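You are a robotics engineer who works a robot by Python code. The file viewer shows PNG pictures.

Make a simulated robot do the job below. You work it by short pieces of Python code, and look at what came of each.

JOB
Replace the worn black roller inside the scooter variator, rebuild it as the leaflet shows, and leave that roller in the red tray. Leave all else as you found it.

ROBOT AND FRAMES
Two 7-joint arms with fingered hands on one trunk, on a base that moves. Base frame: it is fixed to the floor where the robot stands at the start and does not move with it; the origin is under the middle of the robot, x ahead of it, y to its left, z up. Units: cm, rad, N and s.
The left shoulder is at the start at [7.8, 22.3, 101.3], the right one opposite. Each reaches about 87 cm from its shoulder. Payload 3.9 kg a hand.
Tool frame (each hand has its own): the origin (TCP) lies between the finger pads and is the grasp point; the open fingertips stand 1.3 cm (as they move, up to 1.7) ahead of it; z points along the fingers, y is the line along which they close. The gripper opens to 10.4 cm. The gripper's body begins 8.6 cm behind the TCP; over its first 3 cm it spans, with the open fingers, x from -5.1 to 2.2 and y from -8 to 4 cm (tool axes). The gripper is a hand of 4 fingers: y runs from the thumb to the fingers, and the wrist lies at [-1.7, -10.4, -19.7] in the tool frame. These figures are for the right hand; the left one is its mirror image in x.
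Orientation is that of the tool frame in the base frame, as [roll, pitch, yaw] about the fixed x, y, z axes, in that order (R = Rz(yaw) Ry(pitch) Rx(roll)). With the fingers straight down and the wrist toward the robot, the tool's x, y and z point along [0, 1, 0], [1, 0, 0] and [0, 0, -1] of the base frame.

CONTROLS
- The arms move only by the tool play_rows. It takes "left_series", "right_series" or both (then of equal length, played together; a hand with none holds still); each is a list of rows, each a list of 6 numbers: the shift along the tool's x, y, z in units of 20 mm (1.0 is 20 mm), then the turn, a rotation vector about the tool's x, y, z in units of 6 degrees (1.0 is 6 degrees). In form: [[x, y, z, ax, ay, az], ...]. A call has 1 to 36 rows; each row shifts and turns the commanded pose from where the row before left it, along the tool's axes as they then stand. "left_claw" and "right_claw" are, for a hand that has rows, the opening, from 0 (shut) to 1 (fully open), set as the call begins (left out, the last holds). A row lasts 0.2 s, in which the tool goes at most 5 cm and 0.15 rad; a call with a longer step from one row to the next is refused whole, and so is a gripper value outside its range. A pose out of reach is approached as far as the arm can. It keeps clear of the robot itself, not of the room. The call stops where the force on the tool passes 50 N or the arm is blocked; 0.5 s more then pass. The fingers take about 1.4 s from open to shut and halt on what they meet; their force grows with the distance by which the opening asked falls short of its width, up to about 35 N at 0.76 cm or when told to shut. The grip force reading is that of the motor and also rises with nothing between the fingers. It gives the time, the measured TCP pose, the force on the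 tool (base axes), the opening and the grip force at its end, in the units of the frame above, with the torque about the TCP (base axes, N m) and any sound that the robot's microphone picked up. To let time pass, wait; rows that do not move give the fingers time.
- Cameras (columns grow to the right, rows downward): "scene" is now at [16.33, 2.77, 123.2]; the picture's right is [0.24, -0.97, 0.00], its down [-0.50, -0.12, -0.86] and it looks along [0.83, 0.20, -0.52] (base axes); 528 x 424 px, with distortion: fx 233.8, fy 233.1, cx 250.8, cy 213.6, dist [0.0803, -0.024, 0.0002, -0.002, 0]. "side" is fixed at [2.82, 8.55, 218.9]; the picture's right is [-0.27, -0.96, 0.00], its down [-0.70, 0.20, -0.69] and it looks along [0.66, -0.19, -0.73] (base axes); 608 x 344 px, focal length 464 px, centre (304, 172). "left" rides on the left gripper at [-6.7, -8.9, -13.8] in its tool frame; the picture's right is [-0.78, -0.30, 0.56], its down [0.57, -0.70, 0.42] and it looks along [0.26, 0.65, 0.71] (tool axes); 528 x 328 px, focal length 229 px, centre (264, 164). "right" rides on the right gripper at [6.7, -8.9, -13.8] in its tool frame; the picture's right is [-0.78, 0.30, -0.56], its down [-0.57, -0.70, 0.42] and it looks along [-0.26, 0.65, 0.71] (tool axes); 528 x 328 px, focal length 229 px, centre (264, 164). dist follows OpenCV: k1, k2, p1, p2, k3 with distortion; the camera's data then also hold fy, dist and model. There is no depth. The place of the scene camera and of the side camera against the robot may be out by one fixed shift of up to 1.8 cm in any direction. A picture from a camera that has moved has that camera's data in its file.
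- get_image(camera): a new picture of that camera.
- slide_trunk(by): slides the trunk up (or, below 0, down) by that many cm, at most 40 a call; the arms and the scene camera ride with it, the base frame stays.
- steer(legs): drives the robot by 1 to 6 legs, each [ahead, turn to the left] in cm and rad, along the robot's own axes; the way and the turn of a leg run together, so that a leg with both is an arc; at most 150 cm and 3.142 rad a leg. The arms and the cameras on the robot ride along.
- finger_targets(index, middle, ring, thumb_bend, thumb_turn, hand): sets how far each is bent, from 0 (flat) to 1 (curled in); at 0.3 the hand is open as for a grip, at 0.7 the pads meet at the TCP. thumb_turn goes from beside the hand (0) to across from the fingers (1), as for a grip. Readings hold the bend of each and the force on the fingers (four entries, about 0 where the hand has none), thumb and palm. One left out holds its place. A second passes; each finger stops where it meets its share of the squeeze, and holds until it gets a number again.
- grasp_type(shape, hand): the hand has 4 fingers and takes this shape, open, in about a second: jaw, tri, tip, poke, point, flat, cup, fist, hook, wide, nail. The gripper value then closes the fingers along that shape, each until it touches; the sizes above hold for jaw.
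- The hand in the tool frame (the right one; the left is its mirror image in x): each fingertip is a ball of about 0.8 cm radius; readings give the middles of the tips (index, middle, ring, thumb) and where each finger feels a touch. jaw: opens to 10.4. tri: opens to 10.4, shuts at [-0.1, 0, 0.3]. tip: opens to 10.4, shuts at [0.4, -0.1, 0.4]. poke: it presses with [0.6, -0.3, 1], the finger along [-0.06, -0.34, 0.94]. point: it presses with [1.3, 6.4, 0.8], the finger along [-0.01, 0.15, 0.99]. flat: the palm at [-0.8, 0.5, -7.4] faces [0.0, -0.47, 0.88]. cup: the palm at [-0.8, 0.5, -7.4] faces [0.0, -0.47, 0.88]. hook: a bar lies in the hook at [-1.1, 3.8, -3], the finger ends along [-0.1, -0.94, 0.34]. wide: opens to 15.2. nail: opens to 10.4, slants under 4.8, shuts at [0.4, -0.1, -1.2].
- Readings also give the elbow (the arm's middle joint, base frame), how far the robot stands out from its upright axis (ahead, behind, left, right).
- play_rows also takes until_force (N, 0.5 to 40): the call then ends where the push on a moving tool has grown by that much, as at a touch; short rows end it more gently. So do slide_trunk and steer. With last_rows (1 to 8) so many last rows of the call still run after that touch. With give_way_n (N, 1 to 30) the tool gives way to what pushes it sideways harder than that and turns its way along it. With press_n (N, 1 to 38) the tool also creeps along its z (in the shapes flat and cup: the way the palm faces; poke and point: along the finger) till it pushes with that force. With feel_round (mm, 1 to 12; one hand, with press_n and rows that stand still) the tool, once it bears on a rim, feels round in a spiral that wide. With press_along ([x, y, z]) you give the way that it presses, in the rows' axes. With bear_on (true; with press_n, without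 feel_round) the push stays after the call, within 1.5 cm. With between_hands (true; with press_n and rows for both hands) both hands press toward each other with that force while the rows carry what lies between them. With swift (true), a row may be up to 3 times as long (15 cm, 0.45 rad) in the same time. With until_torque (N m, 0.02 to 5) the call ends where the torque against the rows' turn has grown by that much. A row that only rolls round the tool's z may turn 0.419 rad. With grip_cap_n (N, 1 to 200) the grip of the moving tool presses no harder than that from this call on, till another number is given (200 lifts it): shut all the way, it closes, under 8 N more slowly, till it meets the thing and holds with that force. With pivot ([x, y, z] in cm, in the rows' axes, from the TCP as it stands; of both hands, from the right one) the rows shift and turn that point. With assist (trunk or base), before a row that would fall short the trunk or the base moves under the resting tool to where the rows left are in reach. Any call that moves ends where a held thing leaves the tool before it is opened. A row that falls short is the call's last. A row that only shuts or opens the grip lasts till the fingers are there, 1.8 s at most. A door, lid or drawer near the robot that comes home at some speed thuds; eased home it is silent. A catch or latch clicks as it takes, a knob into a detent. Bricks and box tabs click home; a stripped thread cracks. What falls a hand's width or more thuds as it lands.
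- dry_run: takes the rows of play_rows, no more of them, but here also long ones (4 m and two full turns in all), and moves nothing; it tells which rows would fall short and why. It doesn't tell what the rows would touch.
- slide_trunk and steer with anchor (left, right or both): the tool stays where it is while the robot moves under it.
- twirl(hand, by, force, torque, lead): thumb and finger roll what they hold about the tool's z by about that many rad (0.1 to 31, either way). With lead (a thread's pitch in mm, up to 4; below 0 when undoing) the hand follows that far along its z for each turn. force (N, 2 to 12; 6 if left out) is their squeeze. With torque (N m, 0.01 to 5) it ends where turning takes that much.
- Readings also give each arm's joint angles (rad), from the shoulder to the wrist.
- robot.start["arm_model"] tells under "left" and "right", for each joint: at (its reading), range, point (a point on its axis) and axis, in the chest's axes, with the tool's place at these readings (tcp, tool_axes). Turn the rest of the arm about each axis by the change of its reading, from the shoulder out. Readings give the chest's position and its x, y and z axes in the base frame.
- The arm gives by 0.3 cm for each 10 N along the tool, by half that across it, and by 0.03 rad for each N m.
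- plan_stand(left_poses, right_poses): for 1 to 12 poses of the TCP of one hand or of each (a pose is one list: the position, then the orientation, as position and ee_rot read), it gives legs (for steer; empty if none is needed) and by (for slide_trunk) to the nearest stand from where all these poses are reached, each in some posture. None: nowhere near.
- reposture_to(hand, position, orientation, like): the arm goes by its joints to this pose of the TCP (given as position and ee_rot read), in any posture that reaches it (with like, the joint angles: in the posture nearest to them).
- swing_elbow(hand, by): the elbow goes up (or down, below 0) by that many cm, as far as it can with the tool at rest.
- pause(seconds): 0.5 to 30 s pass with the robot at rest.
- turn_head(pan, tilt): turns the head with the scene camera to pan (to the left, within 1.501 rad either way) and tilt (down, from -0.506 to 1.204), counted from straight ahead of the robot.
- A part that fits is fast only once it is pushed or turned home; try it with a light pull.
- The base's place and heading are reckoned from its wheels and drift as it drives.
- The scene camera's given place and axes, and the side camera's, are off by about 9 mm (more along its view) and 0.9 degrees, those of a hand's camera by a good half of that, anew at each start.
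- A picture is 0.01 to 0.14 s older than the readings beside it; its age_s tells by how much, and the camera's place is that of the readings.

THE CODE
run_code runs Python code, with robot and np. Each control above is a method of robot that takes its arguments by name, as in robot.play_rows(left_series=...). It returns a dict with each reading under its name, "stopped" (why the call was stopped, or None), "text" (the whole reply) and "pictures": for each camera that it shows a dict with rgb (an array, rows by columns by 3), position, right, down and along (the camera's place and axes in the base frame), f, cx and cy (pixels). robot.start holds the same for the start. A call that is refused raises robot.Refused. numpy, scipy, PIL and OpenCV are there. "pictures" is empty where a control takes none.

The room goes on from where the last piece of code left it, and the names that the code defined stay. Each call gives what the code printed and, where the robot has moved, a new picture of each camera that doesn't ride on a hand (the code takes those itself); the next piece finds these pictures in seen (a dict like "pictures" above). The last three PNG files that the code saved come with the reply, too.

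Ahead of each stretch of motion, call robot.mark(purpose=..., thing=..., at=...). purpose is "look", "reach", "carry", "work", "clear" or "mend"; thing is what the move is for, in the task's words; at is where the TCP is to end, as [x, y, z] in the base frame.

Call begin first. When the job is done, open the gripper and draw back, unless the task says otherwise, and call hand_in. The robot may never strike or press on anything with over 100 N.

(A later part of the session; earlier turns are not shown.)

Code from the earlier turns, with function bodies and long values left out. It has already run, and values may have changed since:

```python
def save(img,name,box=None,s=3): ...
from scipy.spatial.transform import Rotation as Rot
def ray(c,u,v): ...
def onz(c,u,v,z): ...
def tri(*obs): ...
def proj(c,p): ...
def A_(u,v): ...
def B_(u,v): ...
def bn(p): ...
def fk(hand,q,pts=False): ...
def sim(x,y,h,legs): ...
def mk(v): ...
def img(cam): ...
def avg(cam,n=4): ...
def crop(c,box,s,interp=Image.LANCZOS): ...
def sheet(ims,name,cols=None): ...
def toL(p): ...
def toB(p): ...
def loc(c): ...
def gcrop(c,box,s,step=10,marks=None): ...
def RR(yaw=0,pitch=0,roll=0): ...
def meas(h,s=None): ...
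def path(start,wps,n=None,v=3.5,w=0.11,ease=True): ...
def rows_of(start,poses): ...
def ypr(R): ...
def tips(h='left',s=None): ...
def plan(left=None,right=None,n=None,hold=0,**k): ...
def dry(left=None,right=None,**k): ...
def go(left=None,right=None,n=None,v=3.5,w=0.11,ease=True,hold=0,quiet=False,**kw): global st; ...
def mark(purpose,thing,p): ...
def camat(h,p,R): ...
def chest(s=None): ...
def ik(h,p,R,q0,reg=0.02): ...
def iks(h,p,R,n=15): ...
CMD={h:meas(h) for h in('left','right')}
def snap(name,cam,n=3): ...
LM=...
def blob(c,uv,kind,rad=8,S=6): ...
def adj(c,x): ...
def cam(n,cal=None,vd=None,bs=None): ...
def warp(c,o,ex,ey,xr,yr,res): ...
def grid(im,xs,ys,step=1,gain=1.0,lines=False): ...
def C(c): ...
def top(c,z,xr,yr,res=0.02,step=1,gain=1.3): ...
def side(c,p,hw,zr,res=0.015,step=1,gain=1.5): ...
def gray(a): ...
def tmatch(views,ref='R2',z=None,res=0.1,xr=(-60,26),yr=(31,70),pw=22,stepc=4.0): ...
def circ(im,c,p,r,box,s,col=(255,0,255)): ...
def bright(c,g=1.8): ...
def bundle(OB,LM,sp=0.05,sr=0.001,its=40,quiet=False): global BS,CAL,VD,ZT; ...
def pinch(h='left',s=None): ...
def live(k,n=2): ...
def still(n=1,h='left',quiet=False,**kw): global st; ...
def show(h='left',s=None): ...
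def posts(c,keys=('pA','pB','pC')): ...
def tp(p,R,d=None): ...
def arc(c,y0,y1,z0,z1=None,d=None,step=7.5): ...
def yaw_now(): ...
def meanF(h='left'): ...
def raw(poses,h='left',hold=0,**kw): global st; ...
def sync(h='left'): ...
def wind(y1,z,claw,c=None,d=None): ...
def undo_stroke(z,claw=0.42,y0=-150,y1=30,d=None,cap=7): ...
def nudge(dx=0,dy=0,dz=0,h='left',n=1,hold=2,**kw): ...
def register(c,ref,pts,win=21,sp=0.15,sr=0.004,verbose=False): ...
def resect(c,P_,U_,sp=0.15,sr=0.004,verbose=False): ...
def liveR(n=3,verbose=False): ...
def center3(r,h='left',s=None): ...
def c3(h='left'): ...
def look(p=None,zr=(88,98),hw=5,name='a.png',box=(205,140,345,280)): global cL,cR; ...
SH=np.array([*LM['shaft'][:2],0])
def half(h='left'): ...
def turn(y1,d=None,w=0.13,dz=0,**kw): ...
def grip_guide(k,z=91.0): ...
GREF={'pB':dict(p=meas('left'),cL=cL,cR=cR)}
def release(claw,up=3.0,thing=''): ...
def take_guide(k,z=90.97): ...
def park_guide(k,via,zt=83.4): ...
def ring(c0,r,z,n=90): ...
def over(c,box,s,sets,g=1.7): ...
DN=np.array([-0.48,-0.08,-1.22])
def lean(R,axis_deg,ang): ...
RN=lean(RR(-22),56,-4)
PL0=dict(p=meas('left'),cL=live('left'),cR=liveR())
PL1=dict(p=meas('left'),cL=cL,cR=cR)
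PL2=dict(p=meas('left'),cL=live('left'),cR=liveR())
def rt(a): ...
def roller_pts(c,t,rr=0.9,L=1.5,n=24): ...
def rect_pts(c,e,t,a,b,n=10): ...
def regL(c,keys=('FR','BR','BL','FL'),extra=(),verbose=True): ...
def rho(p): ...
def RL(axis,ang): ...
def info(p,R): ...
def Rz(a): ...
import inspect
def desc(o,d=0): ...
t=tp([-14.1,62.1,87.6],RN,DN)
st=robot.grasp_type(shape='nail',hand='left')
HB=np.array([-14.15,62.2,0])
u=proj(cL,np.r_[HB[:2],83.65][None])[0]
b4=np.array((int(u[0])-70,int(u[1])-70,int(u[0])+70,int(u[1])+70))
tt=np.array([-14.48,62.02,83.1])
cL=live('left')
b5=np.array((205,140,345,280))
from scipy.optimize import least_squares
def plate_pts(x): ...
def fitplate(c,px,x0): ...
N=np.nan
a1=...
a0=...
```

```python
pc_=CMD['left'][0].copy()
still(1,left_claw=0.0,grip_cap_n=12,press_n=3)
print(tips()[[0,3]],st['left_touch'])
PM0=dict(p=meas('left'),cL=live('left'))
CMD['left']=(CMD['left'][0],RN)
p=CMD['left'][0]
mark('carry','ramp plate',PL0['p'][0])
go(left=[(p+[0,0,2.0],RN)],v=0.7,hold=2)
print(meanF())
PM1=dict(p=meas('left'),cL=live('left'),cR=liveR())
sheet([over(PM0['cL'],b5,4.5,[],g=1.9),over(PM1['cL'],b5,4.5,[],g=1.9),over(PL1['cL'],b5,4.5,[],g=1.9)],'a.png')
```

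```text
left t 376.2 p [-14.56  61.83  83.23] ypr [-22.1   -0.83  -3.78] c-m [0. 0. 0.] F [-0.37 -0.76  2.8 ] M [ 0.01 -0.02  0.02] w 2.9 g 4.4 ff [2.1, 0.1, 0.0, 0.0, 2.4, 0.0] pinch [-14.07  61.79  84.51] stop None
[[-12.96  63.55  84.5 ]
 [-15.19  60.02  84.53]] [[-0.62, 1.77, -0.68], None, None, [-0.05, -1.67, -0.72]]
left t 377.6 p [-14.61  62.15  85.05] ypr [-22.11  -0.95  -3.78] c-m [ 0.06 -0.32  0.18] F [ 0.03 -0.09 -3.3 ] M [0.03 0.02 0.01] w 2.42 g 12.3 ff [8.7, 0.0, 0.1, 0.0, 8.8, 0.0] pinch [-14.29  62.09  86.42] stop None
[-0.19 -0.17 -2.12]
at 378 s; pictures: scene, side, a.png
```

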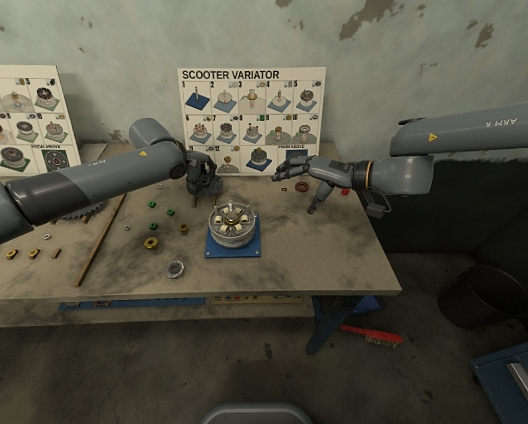

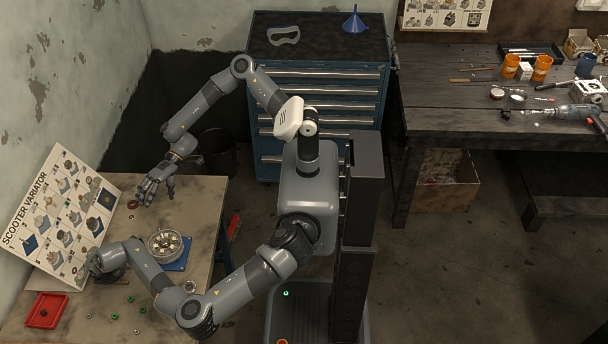

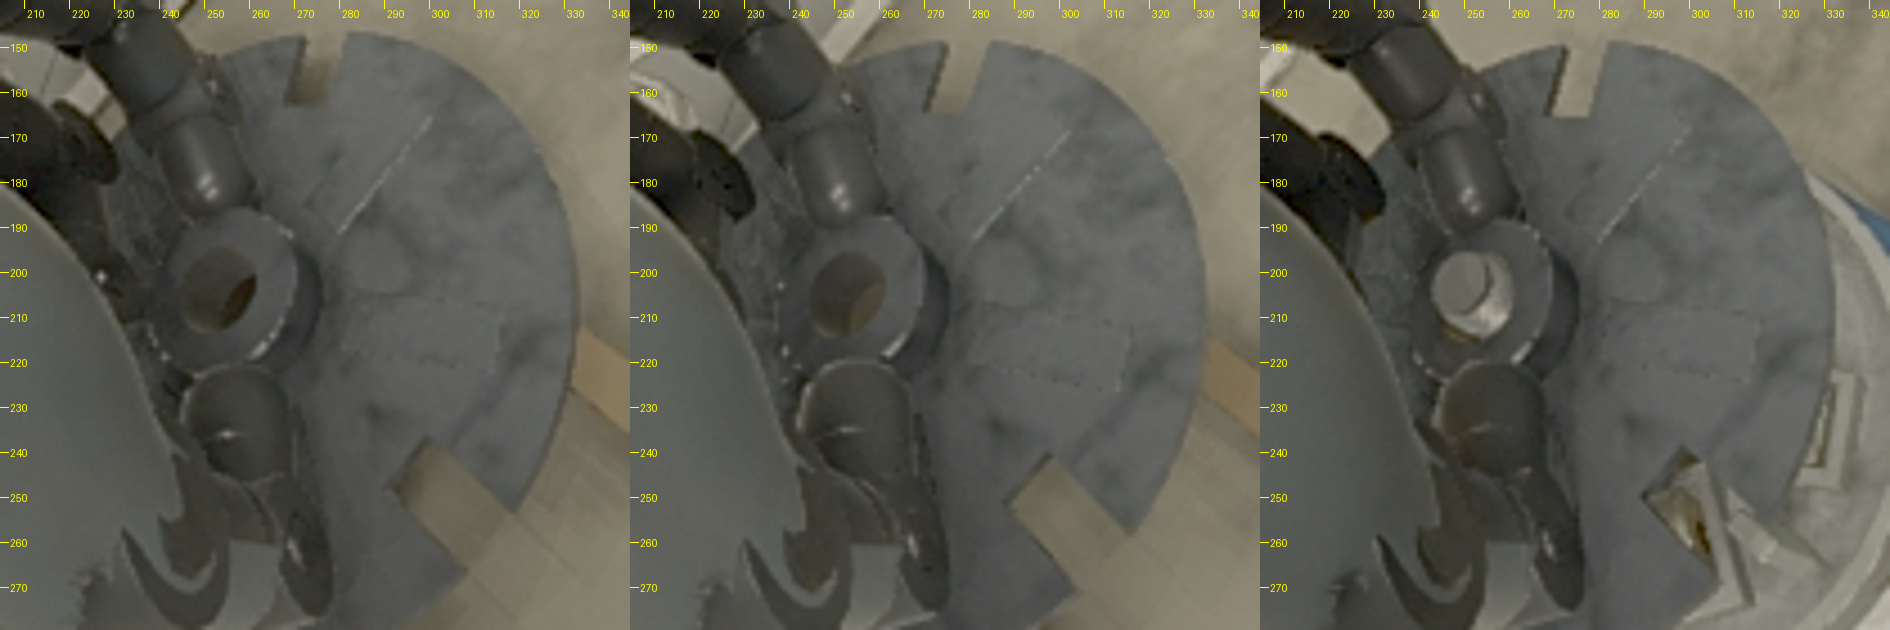

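```python
from scipy import ndimage as ndi
import cv2
def gray(c): return np.asarray(c['rgb'],float).mean(2)
def samp(g,u): return ndi.map_coordinates(g,[u[:,1],u[:,0]],order=1,mode='nearest')
def plate_world(x,q):
    R=Rot.from_rotvec(np.radians([x[4],x[5],0])).as_matrix()@Rot.from_euler('z',x[3],degrees=True).as_matrix()
    return x[:3]+q@R.T
def plate_edges(rp=5.38,ri=3.82,hw=0.49):
    P=[];Nn=[]
    for A in(30,270):
        e=np.array([np.cos(np.radians(A)),np.sin(np.radians(A)),0]);t=np.array([-e[1],e[0],0])
        for s in(1,-1):
            for r_ in np.linspace(4.05,5.15,7): P.append(r_*e+s*hw*t);Nn.append(-s*t)
        for s in np.linspace(-0.3,0.3,4): P.append(ri*e+s*t);Nn.append(e)
    for A in list(range(-80,22,4))+list(range(40,66,4)):
        e=np.array([np.cos(np.radians(A)),np.sin(np.radians(A)),0]);P.append(rp*e);Nn.append(e)
    return np.array(P),np.array(Nn)
def pl_over(c,x,box=b5,s=6):
    P,_=plate_edges();return over(c,box,s,[(plate_world(x,P),(255,0,0)),(plate_world(x,ring([0,0],0.72,0.82,24)),(0,255,0)),(plate_world(x,ring([0,0],1.35,0.82,36)),(0,255,0))],g=1.9)
# texture registration against PM0 (plate flat on strips)
xM0=np.r_[a1[0],0,0]
gq=np.array([[r_*np.cos(np.radians(A)),r_*np.sin(np.radians(A)),0] for r_ in np.arange(2.0,5.7,0.06) for A in np.arange(-105,45,0.8)])
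def regplate(cA,xA,cB,xB,mask=None,tilt=True):
    def hp(c,s): g=np.log(gray(c)+10);return ndi.gaussian_filter(g,s)-ndi.gaussian_filter(g,5)
    q=gq[np.hypot(gq[:,0],gq[:,1])<5.2]
    for A in(30,270):
        e=np.array([np.cos(np.radians(A)),np.sin(np.radians(A)),0]);t=np.array([-e[1],e[0],0]);q=q[~((q@e>3.55)&(abs(q@t)<0.75))]
    u=proj(cA,plate_world(xA,q));q=q[u[:,0]>279]
    x=np.array(xB,float)
    for s in(1.6,1.0,0.7):
        a=samp(hp(cA,s),proj(cA,plate_world(xA,q)));gB=hp(cB,s)
        f=lambda y:np.r_[(samp(gB,proj(cB,plate_world(y,q)))-a),(y[4:]-xB[4:])*(0.01 if tilt else 10)]
        r=least_squares(f,x,loss='soft_l1',f_scale=0.02,diff_step=None,x_scale=[.1,.1,.1,1,1,1]);x=r.x
    return x,np.corrcoef(a,samp(gB,proj(cB,plate_world(x,q))))[0,1]
res={}
for k,ref in(('PM1',PM1),('PL0',PL0),('PL1',PL1),('PL2',PL2)):
    x0=np.r_[ref['p'][0]+[0.3,-0.2,0.5],-2 if k=='PM1' else 0.5,0,0]
    for tl in(False,True):
        x,cc=regplate(PM0['cL'],xM0,ref['cL'],x0,tilt=tl);print(k,tl,x,x[:3]-ref['p'][0],round(cc,2))
        res[k,tl]=x
sheet([pl_over(PM0['cL'],xM0,s=4.5),pl_over(PM1['cL'],res['PM1',False],s=4.5),pl_over(PL1['cL'],res['PL1',False],s=4.5)],'a.png')
```

```text
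PM1 False [-14.19  61.82  85.22  -2.24  -0.     0.  ] [ 0.43 -0.32  0.17] 0.97
PM1 True [-14.2   61.76  85.34  -1.83  -0.3    1.33] [ 0.42 -0.38  0.29] 0.97
PL0 False [-5.21 45.28 89.94  1.43 -0.    0.  ] [ 0.36 -0.11  0.46] 0.95
PL0 True [-5.22 45.24 90.01  1.62 -0.32  0.57] [ 0.36 -0.15  0.53] 0.95
PL1 False [-5.25 45.34 92.96  0.85 -0.   -0.  ] [ 0.38 -0.21  0.14] 0.96
PL1 True [-5.26 45.28 93.01  0.97 -1.45 -0.28] [ 0.38 -0.27  0.19] 0.96
PL2 False [-5.26 45.35 95.66  0.77 -0.    0.  ] [0.29 0.02 0.24] 0.95
PL2 True [-5.27 45.24 95.76  1.08 -1.88  0.08] [ 0.28 -0.08  0.34] 0.95
at 378 s; pictures: a.png
```

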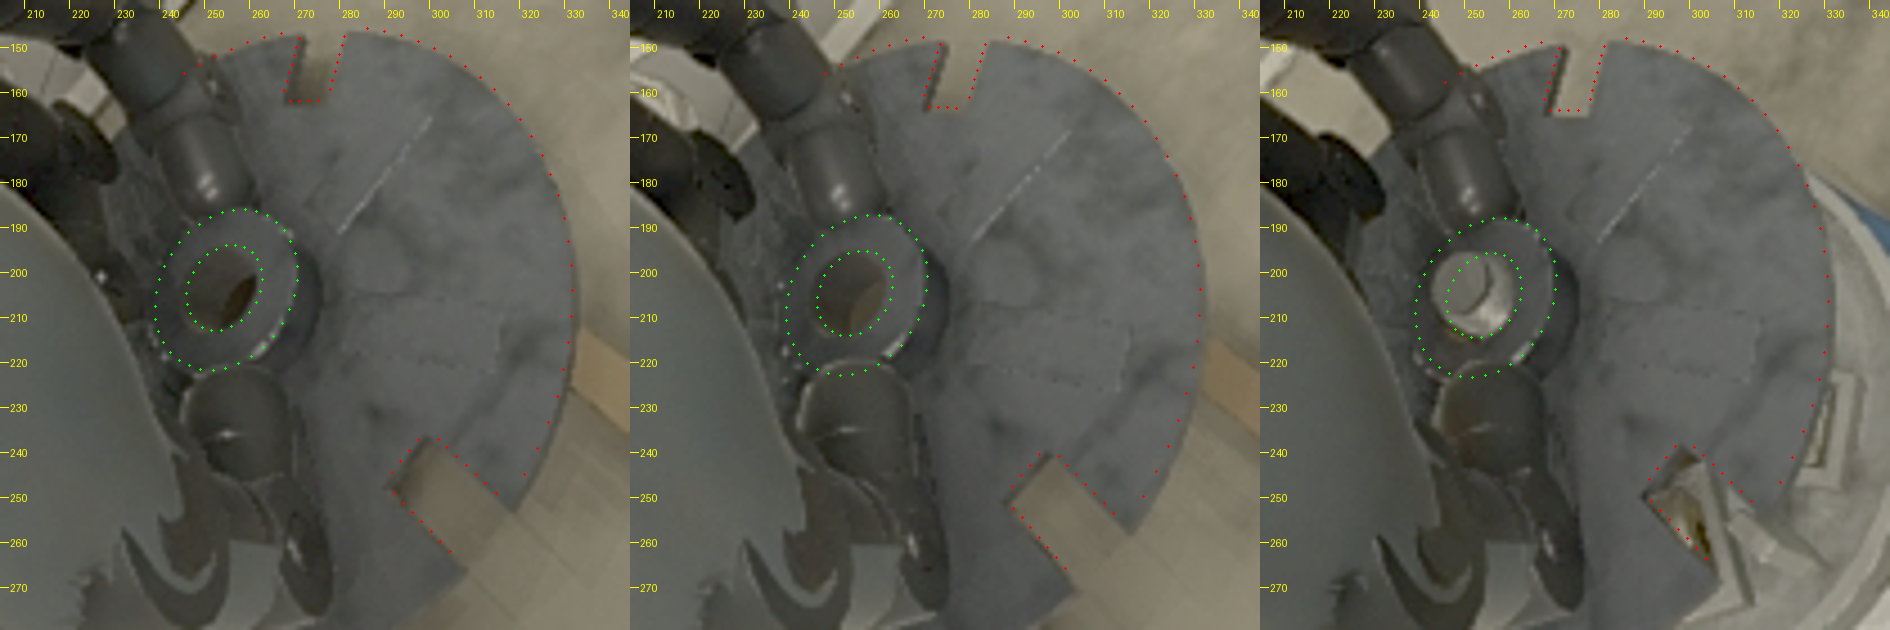

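```python
off=np.array([0.42,-0.35,0.25])
dP=RN.T@off
RN2=Rz(2.5)@RN
PC=np.array([-5.24,45.28,0])
wp=[tp([-13.6,60.8,90.5],RN,dP),tp([-11.5,56.5,95.8],Rz(1)@RN,dP),tp([-7,48.6,97.0],RN2,dP),tp([PC[0],PC[1],96.6],RN2,dP),tp([PC[0],PC[1],96.0],RN2,dP)]
go(left=wp,v=2.2,hold=2)
cL=live('left');cR=liveR()
def pfit(c,yaw=0.5):
    p,R=meas('left');x0=np.r_[p+R@dP,yaw,0,0]
    o=[regplate(PM0['cL'],xM0,c,x0,tilt=tl) for tl in(False,True)]
    for x,cc in o: print(x,x[:3]-p,round(cc,2))
    return o[0][0],o[1][0]
xa,xb=pfit(cL)
PM2=dict(p=meas('left'),cL=cL,cR=cR)
sheet([pl_over(cL,xa,s=4.5),over(PL2['cL'],b5,4.5,[],g=1.9),side(cR,SH,7,(86,100),14/630)],'a.png')
```

```text
left t 381.2 p [-5.79 45.76 95.57] ypr [-19.47  -0.83  -3.67] c-m [ 0.12 -0.15  0.18] F [ 0.54 -0.03 -1.9 ] M [0.02 0.04 0.  ] w 2.39 g 11.8 ff [9.1, 0.0, 0.1, 0.0, 9.1, 0.0] pinch [-5.36 45.7  96.82] stop None
[-5.23 45.53 95.8   1.69 -0.    0.  ] [ 0.56 -0.23  0.23] 0.95
[-5.24 45.47 95.91  2.14 -0.46  1.29] [ 0.55 -0.29  0.34] 0.95
at 381 s; pictures: scene, side, a.png
```

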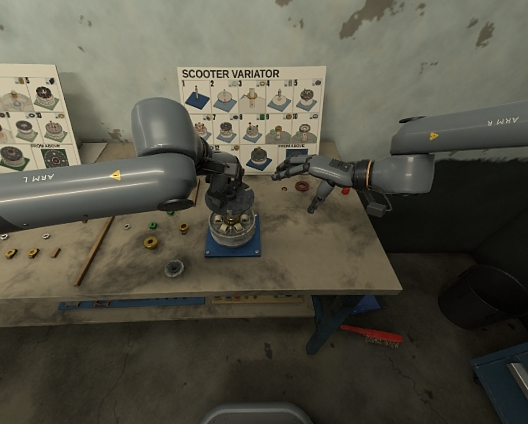

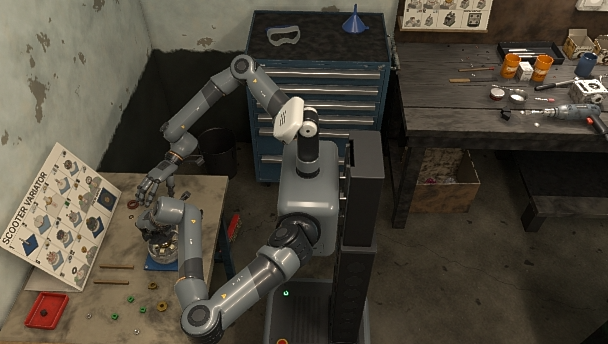

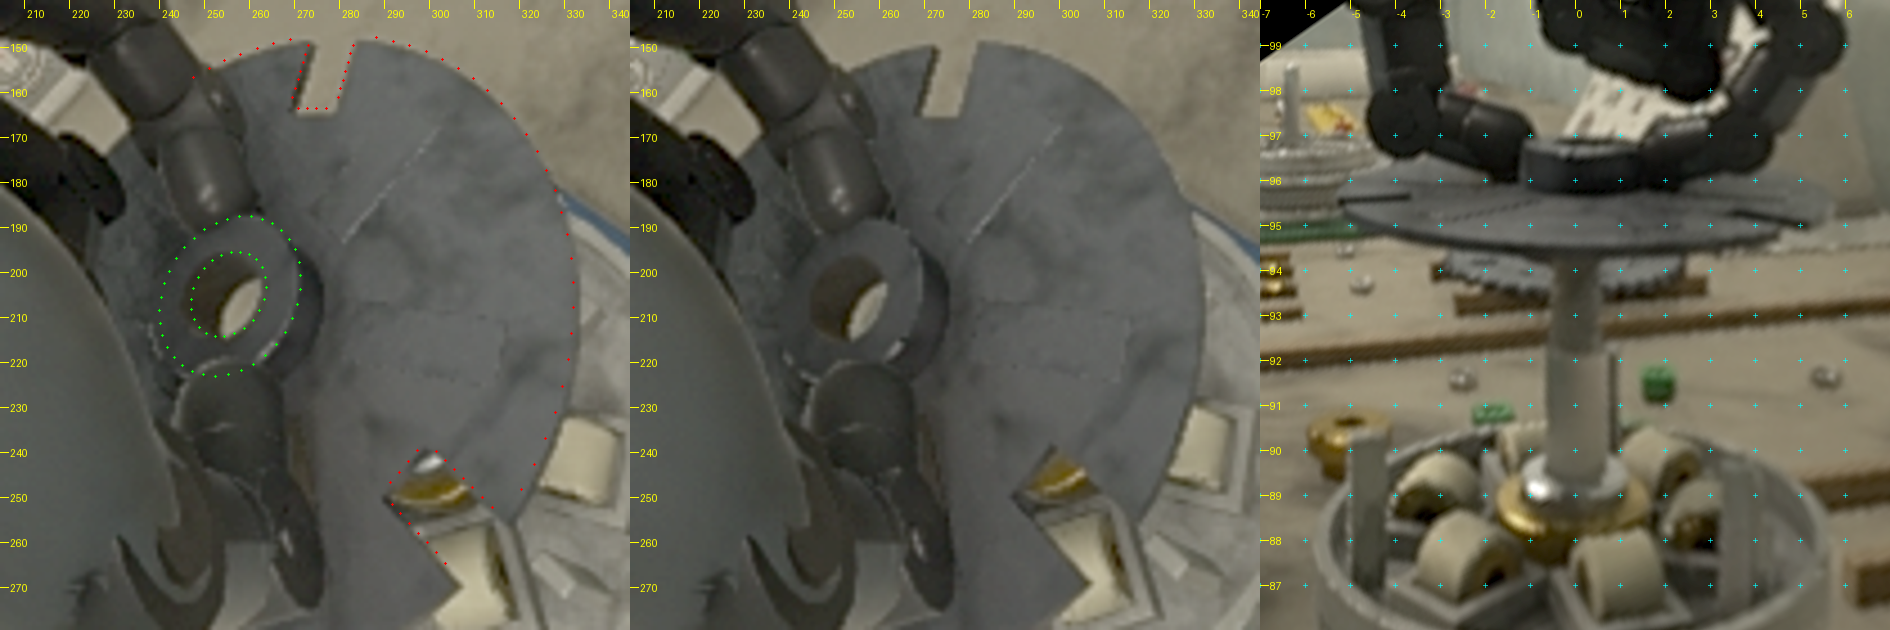

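```python
p,R=meas('left');dP=R.T@np.array([0.555,-0.26,0.25])
RN3=Rz(1.3)@RN
t=tp([-5.24,45.24,95.25],RN3,dP)
go(left=[t],n=3,hold=2,until_force=3)
cL=live('left');cR=liveR();xa,xb=pfit(cL)
sheet([pl_over(cL,xa,s=4.5),side(cR,SH,7,(86,100),14/630)],'a.png')
```

```text
left t 382.6 p [-5.84 45.55 94.75] ypr [-20.79  -0.95  -3.72] c-m [ 0.05 -0.04  0.25] F [ 0.29 -0.85 -2.6 ] M [0.   0.02 0.02] w 2.38 g 11.8 ff [9.0, 0.0, 0.0, 0.0, 9.1, 0.0] pinch [-5.41 45.48 96.  ] stop None
[-5.52 45.44 95.02  2.02 -0.    0.  ] [ 0.31 -0.12  0.27] 0.95
[-5.53 45.38 95.14  2.46 -0.19  1.42] [ 0.3  -0.17  0.39] 0.95
at 383 s; pictures: scene, side, a.png
```

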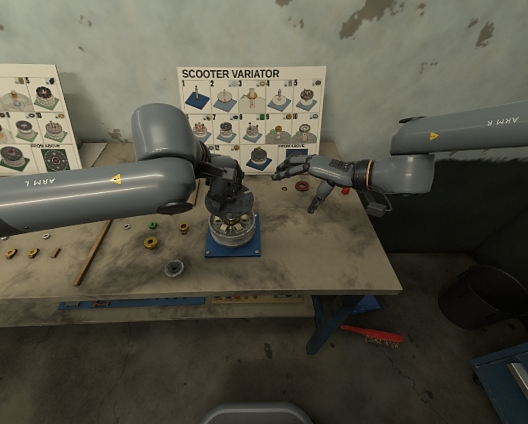

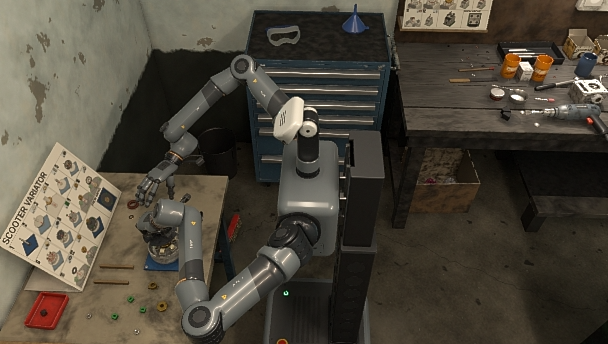

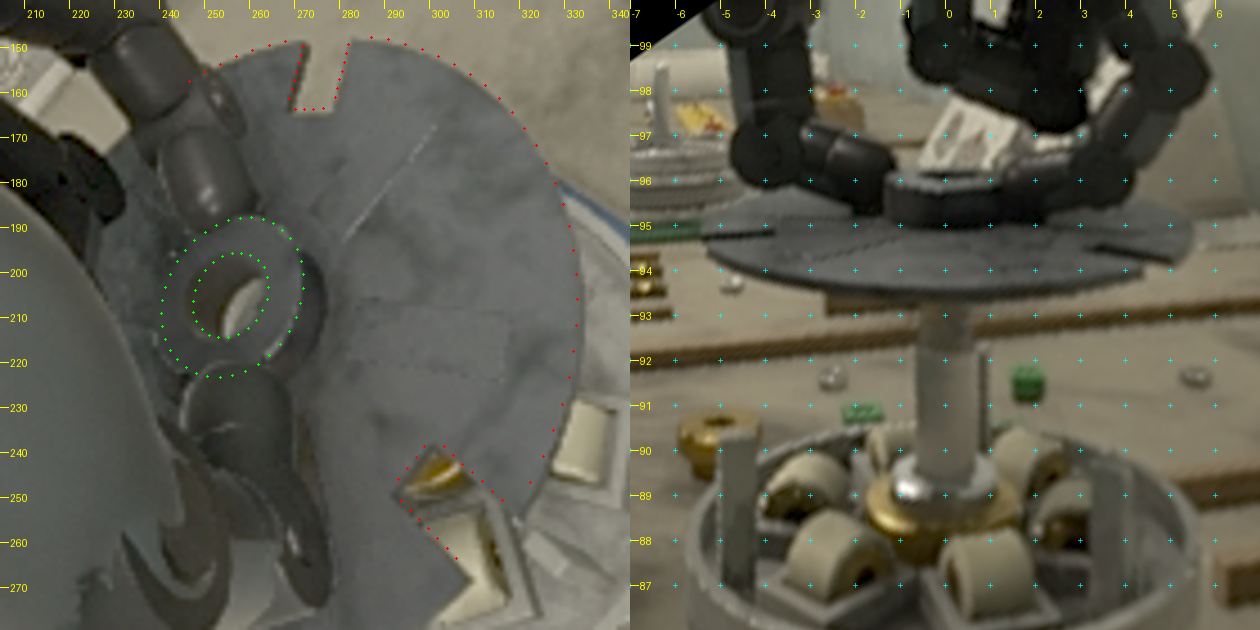

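```python
g=robot.get_image(camera='left');print(g.keys());print(g['text'][:600])
def camrel(ref):
    p,R=ref['p'];c=ref['cL'];return R.T@(c['position']-p),R.T@c['along'],R.T@c['right']
for r_ in(PL0,PL1,PL2,PM0,PM1,PM2,dict(p=meas('left'),cL=cL)): print(*[np.round(v,3).tolist() for v in camrel(r_)])
```

```text
dict_keys(['stopped', 'text', 'taken', 'pictures'])
taken
[-7.127, -8.931, -13.905] [0.263, 0.65, 0.713] [-0.778, -0.294, 0.555]
[-7.163, -9.098, -13.803] [0.261, 0.651, 0.713] [-0.78, -0.293, 0.553]
[-6.981, -8.922, -13.968] [0.259, 0.65, 0.714] [-0.781, -0.294, 0.551]
[-6.967, -8.941, -14.057] [0.259, 0.651, 0.714] [-0.779, -0.296, 0.553]
[-7.168, -9.214, -13.801] [0.259, 0.652, 0.713] [-0.78, -0.295, 0.553]
[-7.224, -9.069, -13.93] [0.258, 0.651, 0.714] [-0.78, -0.295, 0.552]
[-6.939, -8.987, -13.976] [0.26, 0.651, 0.714] [-0.78, -0.294, 0.552]
at 383 s; pictures: none, as the robot has not moved
```

```python
cS=live('scene',4)
bh=np.array((238,186,278,226))
ims=[over(cL,bh,15,[(ring(xa[:2],0.5,94.66,40),(255,0,0)),(ring(SH,0.5,94.66,40),(0,255,255)),(ring(xa[:2],0.72,xa[2]-0.4,40),(0,255,0))],g=2.2)]
ims.append(side(cS,SH,7,(86,100),14/600))
sheet(ims,'a.png')
```

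```text
at 383 s; pictures: a.png
```

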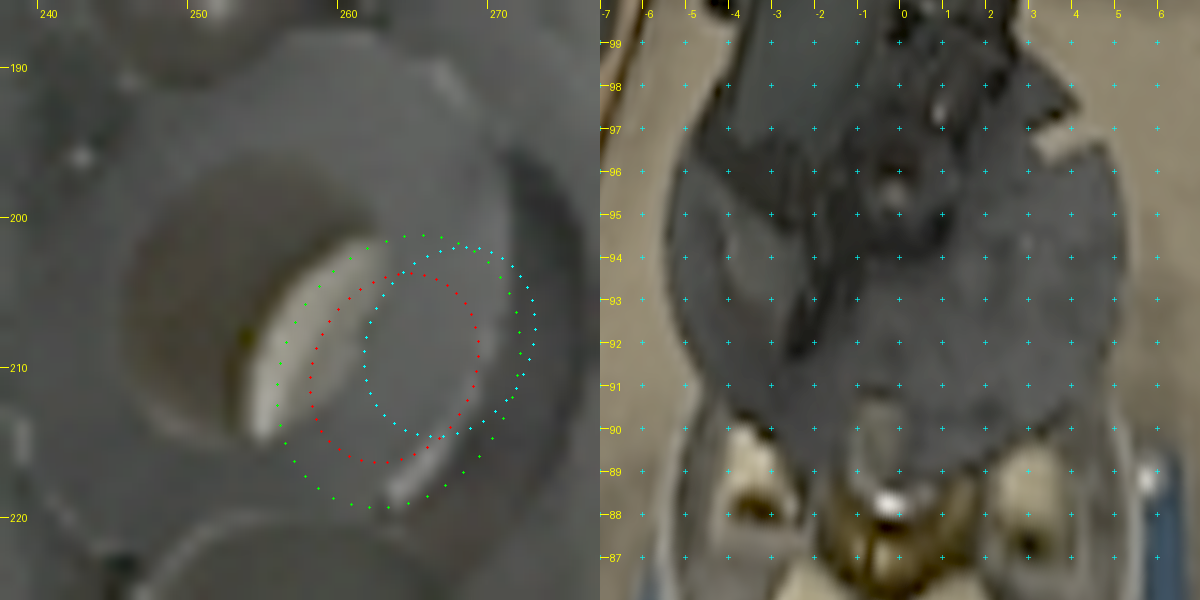

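```python
p,R=CMD['left'];dP=R.T@np.array([0.50,-0.24,0.25])
c0=p+R@dP+[0.04,-0.02,0]
RN4=Rz(-0.2)@RN
go(left=[tp([c0[0],c0[1],94.2],Rz(1.0)@RN,dP),tp([c0[0],c0[1],91.8],RN4,dP)],v=0.5,hold=2,until_force=3.5)
cL=live('left');cR=liveR();xa,xb=pfit(cL);print(meanF())
sheet([pl_over(cL,xa,s=4.5),side(cR,SH,7,(86,100),14/630),side(live('scene',3),SH,7,(84,98),14/630)],'a.png')
```

```text
left t 384.9 p [-5.75 45.51 91.42] ypr [-22.33  -0.78  -4.01] c-m [ 0.01 -0.01  0.13] F [ 1.9  -0.62 -0.9 ] M [-0.01  0.03  0.01] w 2.38 g 12.1 ff [9.7, 0.1, 0.1, 0.0, 9.4, 0.0] pinch [-5.33 45.43 92.67] stop None
[-5.26 45.37 91.76  1.42 -0.   -0.  ] [ 0.49 -0.14  0.34] 0.91
[-5.23 45.29 91.62  0.68 -4.03 -4.73] [ 0.52 -0.22  0.2 ] 0.97
[ 1.72 -0.71 -1.33]
at 385 s; pictures: scene, side, a.png
```

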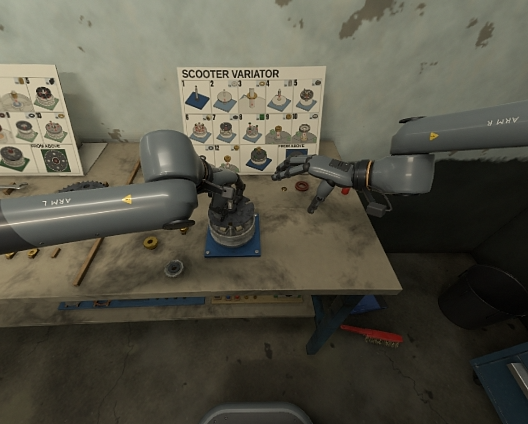

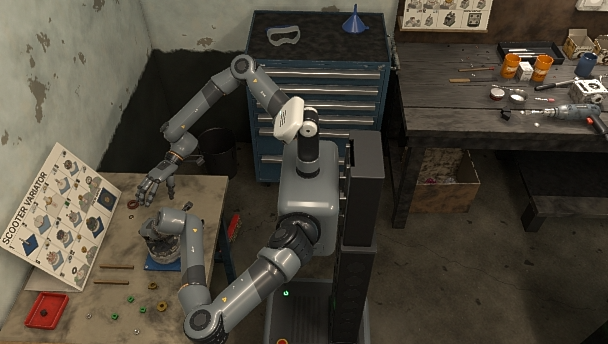

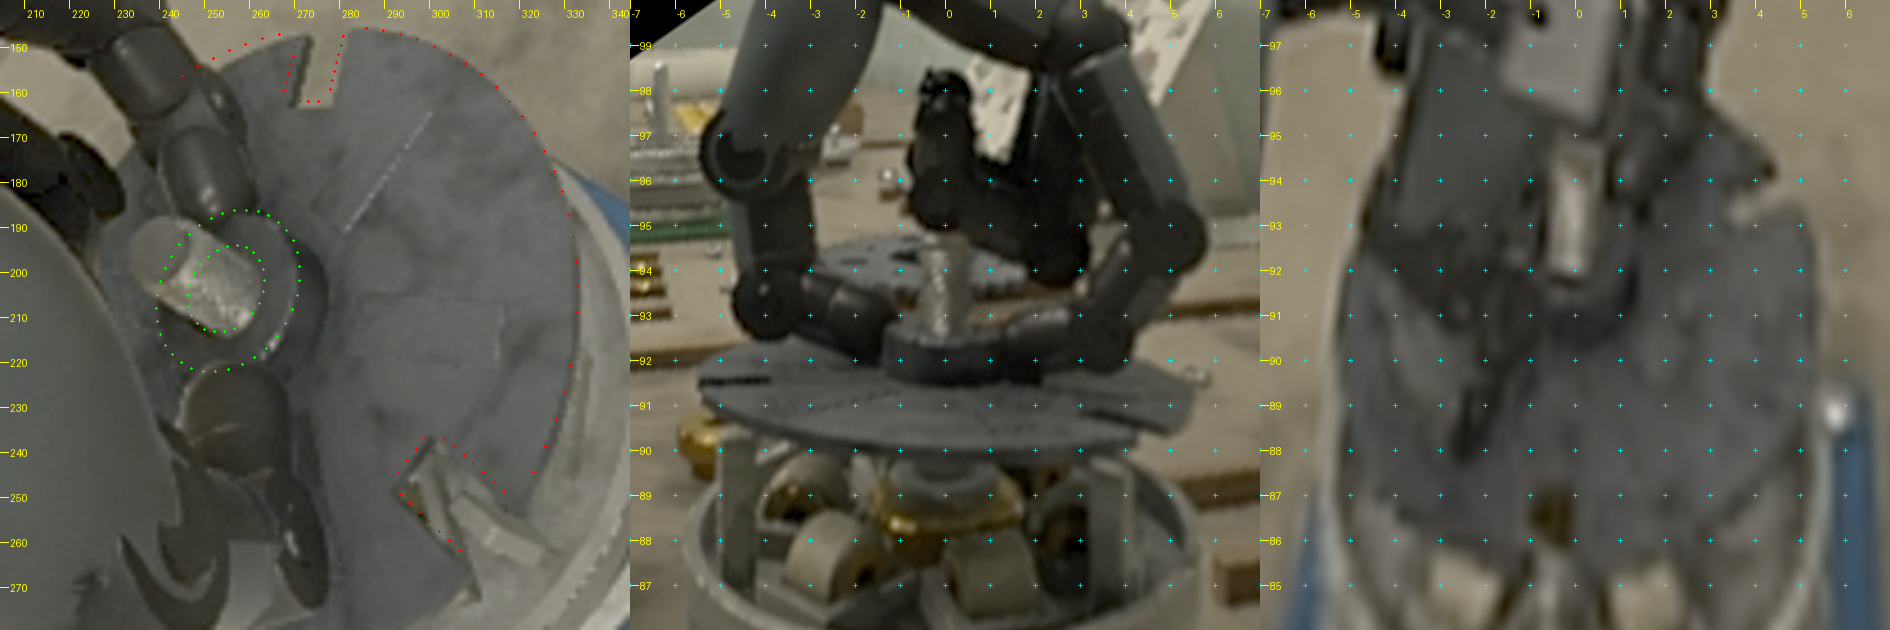

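```python
p,R=CMD['left'];p=p+[0.09,-0.04,0]
go(left=[(p+[0,0,-0.4],R),(np.r_[p[:2],89.42],R)],v=0.4,hold=2,until_force=4)
cL=live('left');cR=liveR();xa,xb=pfit(cL);print(meanF())
def postpts(k,z=90.87):
    c=np.r_[LM[k][:2],z];a={'pA':270,'pB':150,'pC':30}[k];e,t=rt(a)
    return np.array([c+0.4*i*e+0.2*j*t for i in(-1,1) for j in(-1,1)])
sheet([over(cL,b5,5,[],g=1.9),side(cR,SH,7,(86,100),14/630),side(live('scene',3),SH,7,(84,98),14/630)],'a.png')
```

```text
left t 387.0 p [-5.69 45.59 89.58] ypr [-22.33  -0.78  -4.01] c-m [0. 0. 0.] F [ 1.39 -0.37 -1.3 ] M [-0.02  0.02  0.  ] w 2.43 g 11.8 ff [9.5, 0.1, 0.1, 0.0, 10.1, 0.0] pinch [-5.27 45.51 90.83] stop stopped in row 8 (left hand): the force on the tool changed by as much as was asked; the commanded pose now lies on the row's line, as far along as the tool got
    ["stopped in row 8 (left hand): the force on the tool changed by as much as was asked; the commanded pose now lies on the row's line, as far along as the tool got"]
[-5.17 45.34 89.99 -0.66 -0.   -0.  ] [ 0.52 -0.25  0.41] 0.97
[-5.17 45.33 90.   -0.63 -0.3  -0.04] [ 0.52 -0.27  0.42] 0.97
None
at 387 s; pictures: scene, side
```

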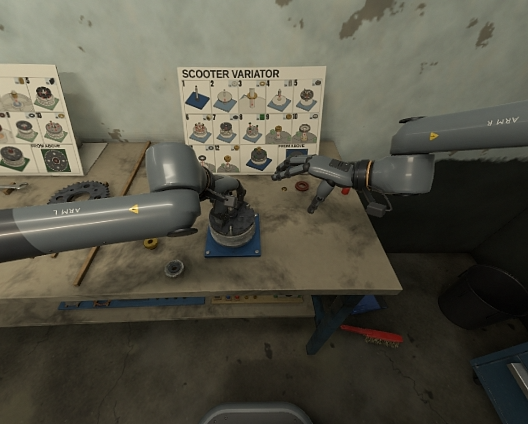

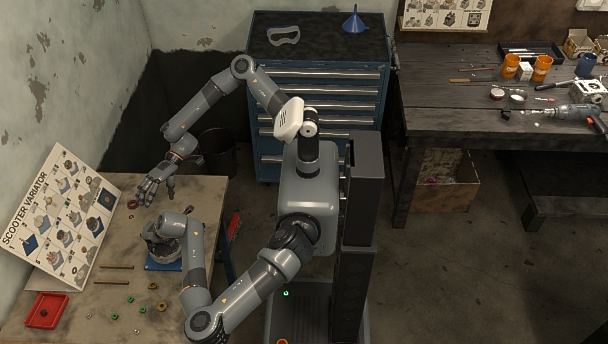

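```python
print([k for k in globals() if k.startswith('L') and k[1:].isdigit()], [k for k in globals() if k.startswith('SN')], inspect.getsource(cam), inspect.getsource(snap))
bA=np.array((280,228,325,273));bC=np.array((255,138,295,178))
sheet([over(cL,bA,12,[],g=1.9),over(cL,bC,13.5,[],g=1.9),over(PL0['cL'],bA,12,[],g=1.9),over(PL0['cL'],bC,13.5,[],g=1.9)],'a.png',2)
sheet([side(cR,SH,7,(86,96),14/900),side(PL0['cR'],SH,7,(86,96),14/900)],'b.png')
```

```text
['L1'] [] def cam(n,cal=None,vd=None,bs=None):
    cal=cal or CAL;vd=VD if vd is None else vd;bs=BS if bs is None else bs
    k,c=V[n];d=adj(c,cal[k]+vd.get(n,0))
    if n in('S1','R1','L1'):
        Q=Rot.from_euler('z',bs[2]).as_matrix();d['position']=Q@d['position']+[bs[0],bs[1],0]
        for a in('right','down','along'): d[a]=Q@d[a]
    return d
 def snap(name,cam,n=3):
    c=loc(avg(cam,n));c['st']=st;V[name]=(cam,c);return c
at 387 s; pictures: a.png, b.png
```

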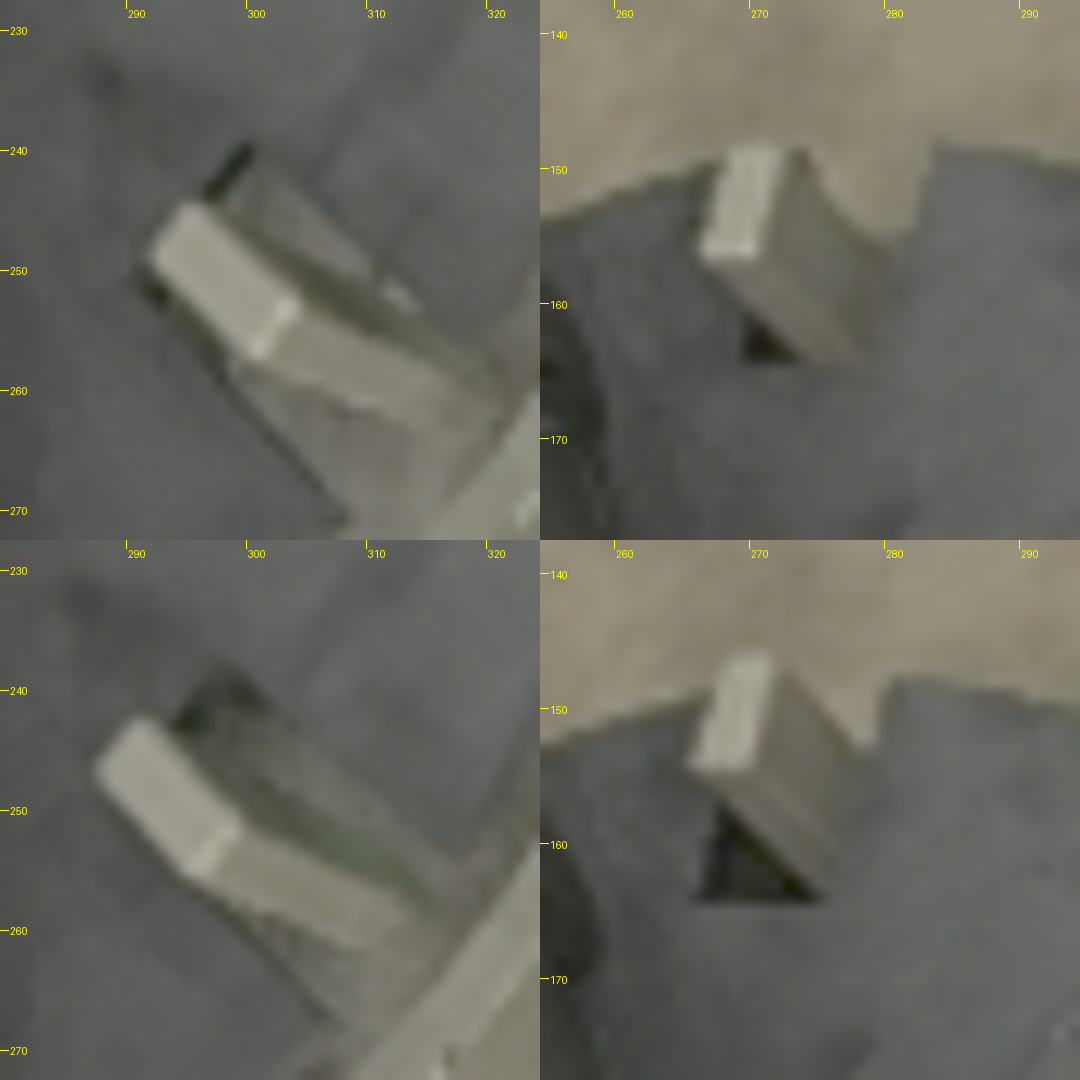

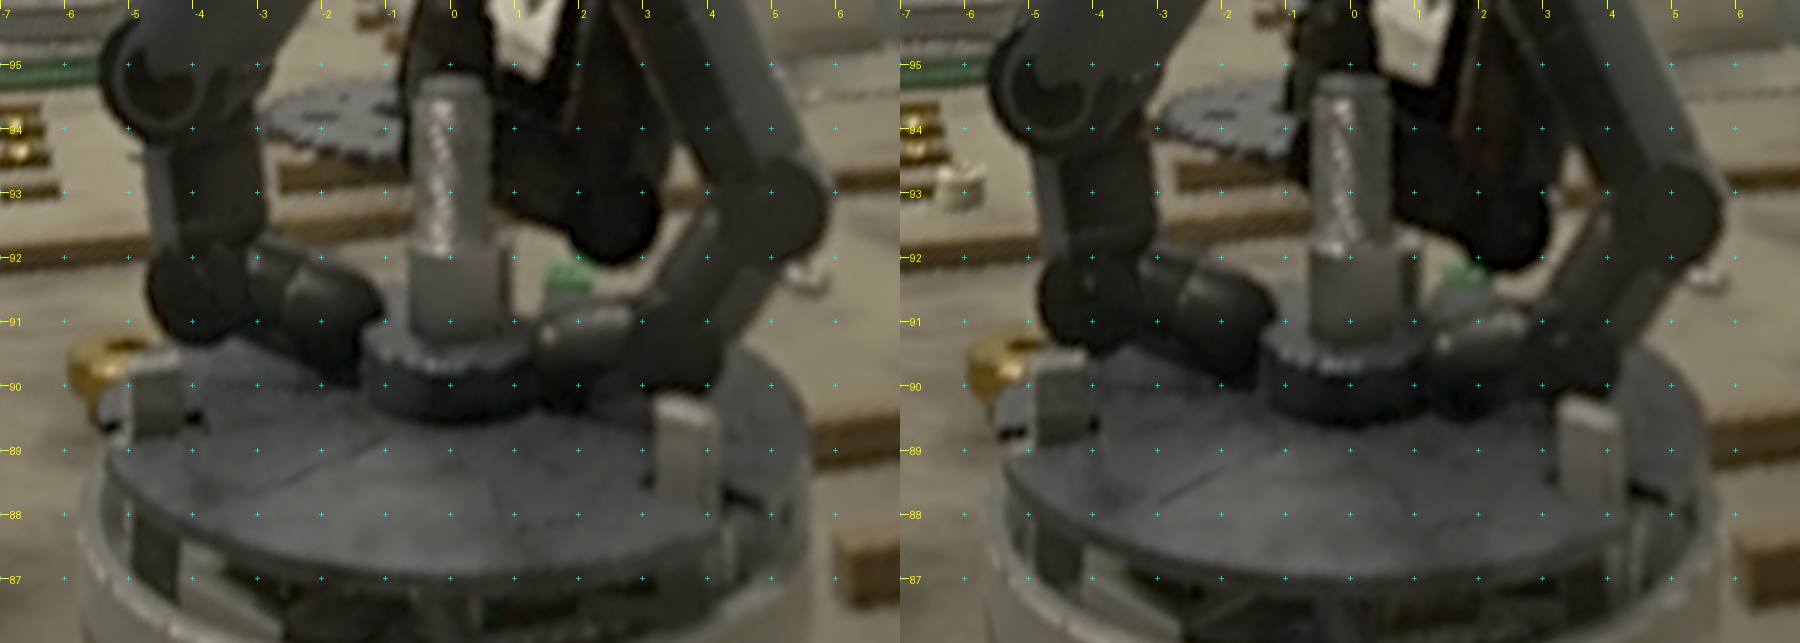

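```python
def postang(c,x,uA,uC,h=0.99):
    o=[]
    for u,A in((uA,270),(uC,30)):
        q=np.array(onz(c,np.array(u),x[2]+h)).ravel()[:2]-x[:2]
        o.append((np.hypot(*q),(np.degrees(np.arctan2(q[1],q[0]))-A+180)%360-180))
    return np.round(o,2),'plate yaw',round(x[3],2)
print(postang(cL,xa,(298.2,250.7),(269.4,152.6)))
print(postang(PL0['cL'],res['PL0',False],(293.7,248.85),(269,150.3)))
ims=[]
for k in GREF:
    c=GREF[k]['cL'];ims.append(top(c,89.95,(-11.5,1),(39,51.5),0.02,gain=2))
sheet(ims,'a.png')
sheet([top(cL,89.95,(-11.5,1),(39,51.5),0.02,gain=2),top(PL0['cL'],89.95,(-11.5,1),(39,51.5),0.02,gain=2)],'b.png')
```

```text
Traceback (most recent call last):
  File "code113", line 8, in <module>
    print(postang(cL,xa,(298.2,250.7),(269.4,152.6)))
          ~~~~~~~^^^^^^^^^^^^^^^^^^^^^^^^^^^^^^^^^^^
  File "code113", line 5, in postang
    q=np.array(onz(c,np.array(u),x[2]+h)).ravel()[:2]-x[:2]
               ~~~^^^^^^^^^^^^^^^^^^^^^^
TypeError: onz() missing 1 required positional argument: 'z'
at 387 s; pictures: none, as the robot has not moved
```

```python
def postang(c,x,uA,uC,h=0.99):
    o=[]
    for u,A in((uA,270),(uC,30)):
        q=np.array(onz(c,u[0],u[1],x[2]+h)).ravel()[:2]-x[:2]
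        o.append((np.hypot(*q),(np.degrees(np.arctan2(q[1],q[0]))-A+180)%360-180))
    return np.round(o,2).tolist(),'plate yaw',round(x[3],2)
print(postang(cL,xa,(298.2,250.7),(269.4,152.6)))
print(postang(PL0['cL'],res['PL0',False],(293.7,248.85),(269,150.3)))
ims=[]
for k in GREF:
    c=GREF[k]['cL'];ims.append(top(c,89.95,(-11.5,1),(39,51.5),0.02,gain=2))
sheet(ims,'a.png')
sheet([top(cL,89.95,(-11.5,1),(39,51.5),0.02,gain=2),top(PL0['cL'],89.95,(-11.5,1),(39,51.5),0.02,gain=2)],'b.png')
```

```text
([[4.67, -0.8], [4.29, -0.41]], 'plate yaw', np.float64(-0.66))
([[4.56, -0.41], [4.46, -1.21]], 'plate yaw', np.float64(1.43))
at 387 s; pictures: a.png, b.png
```

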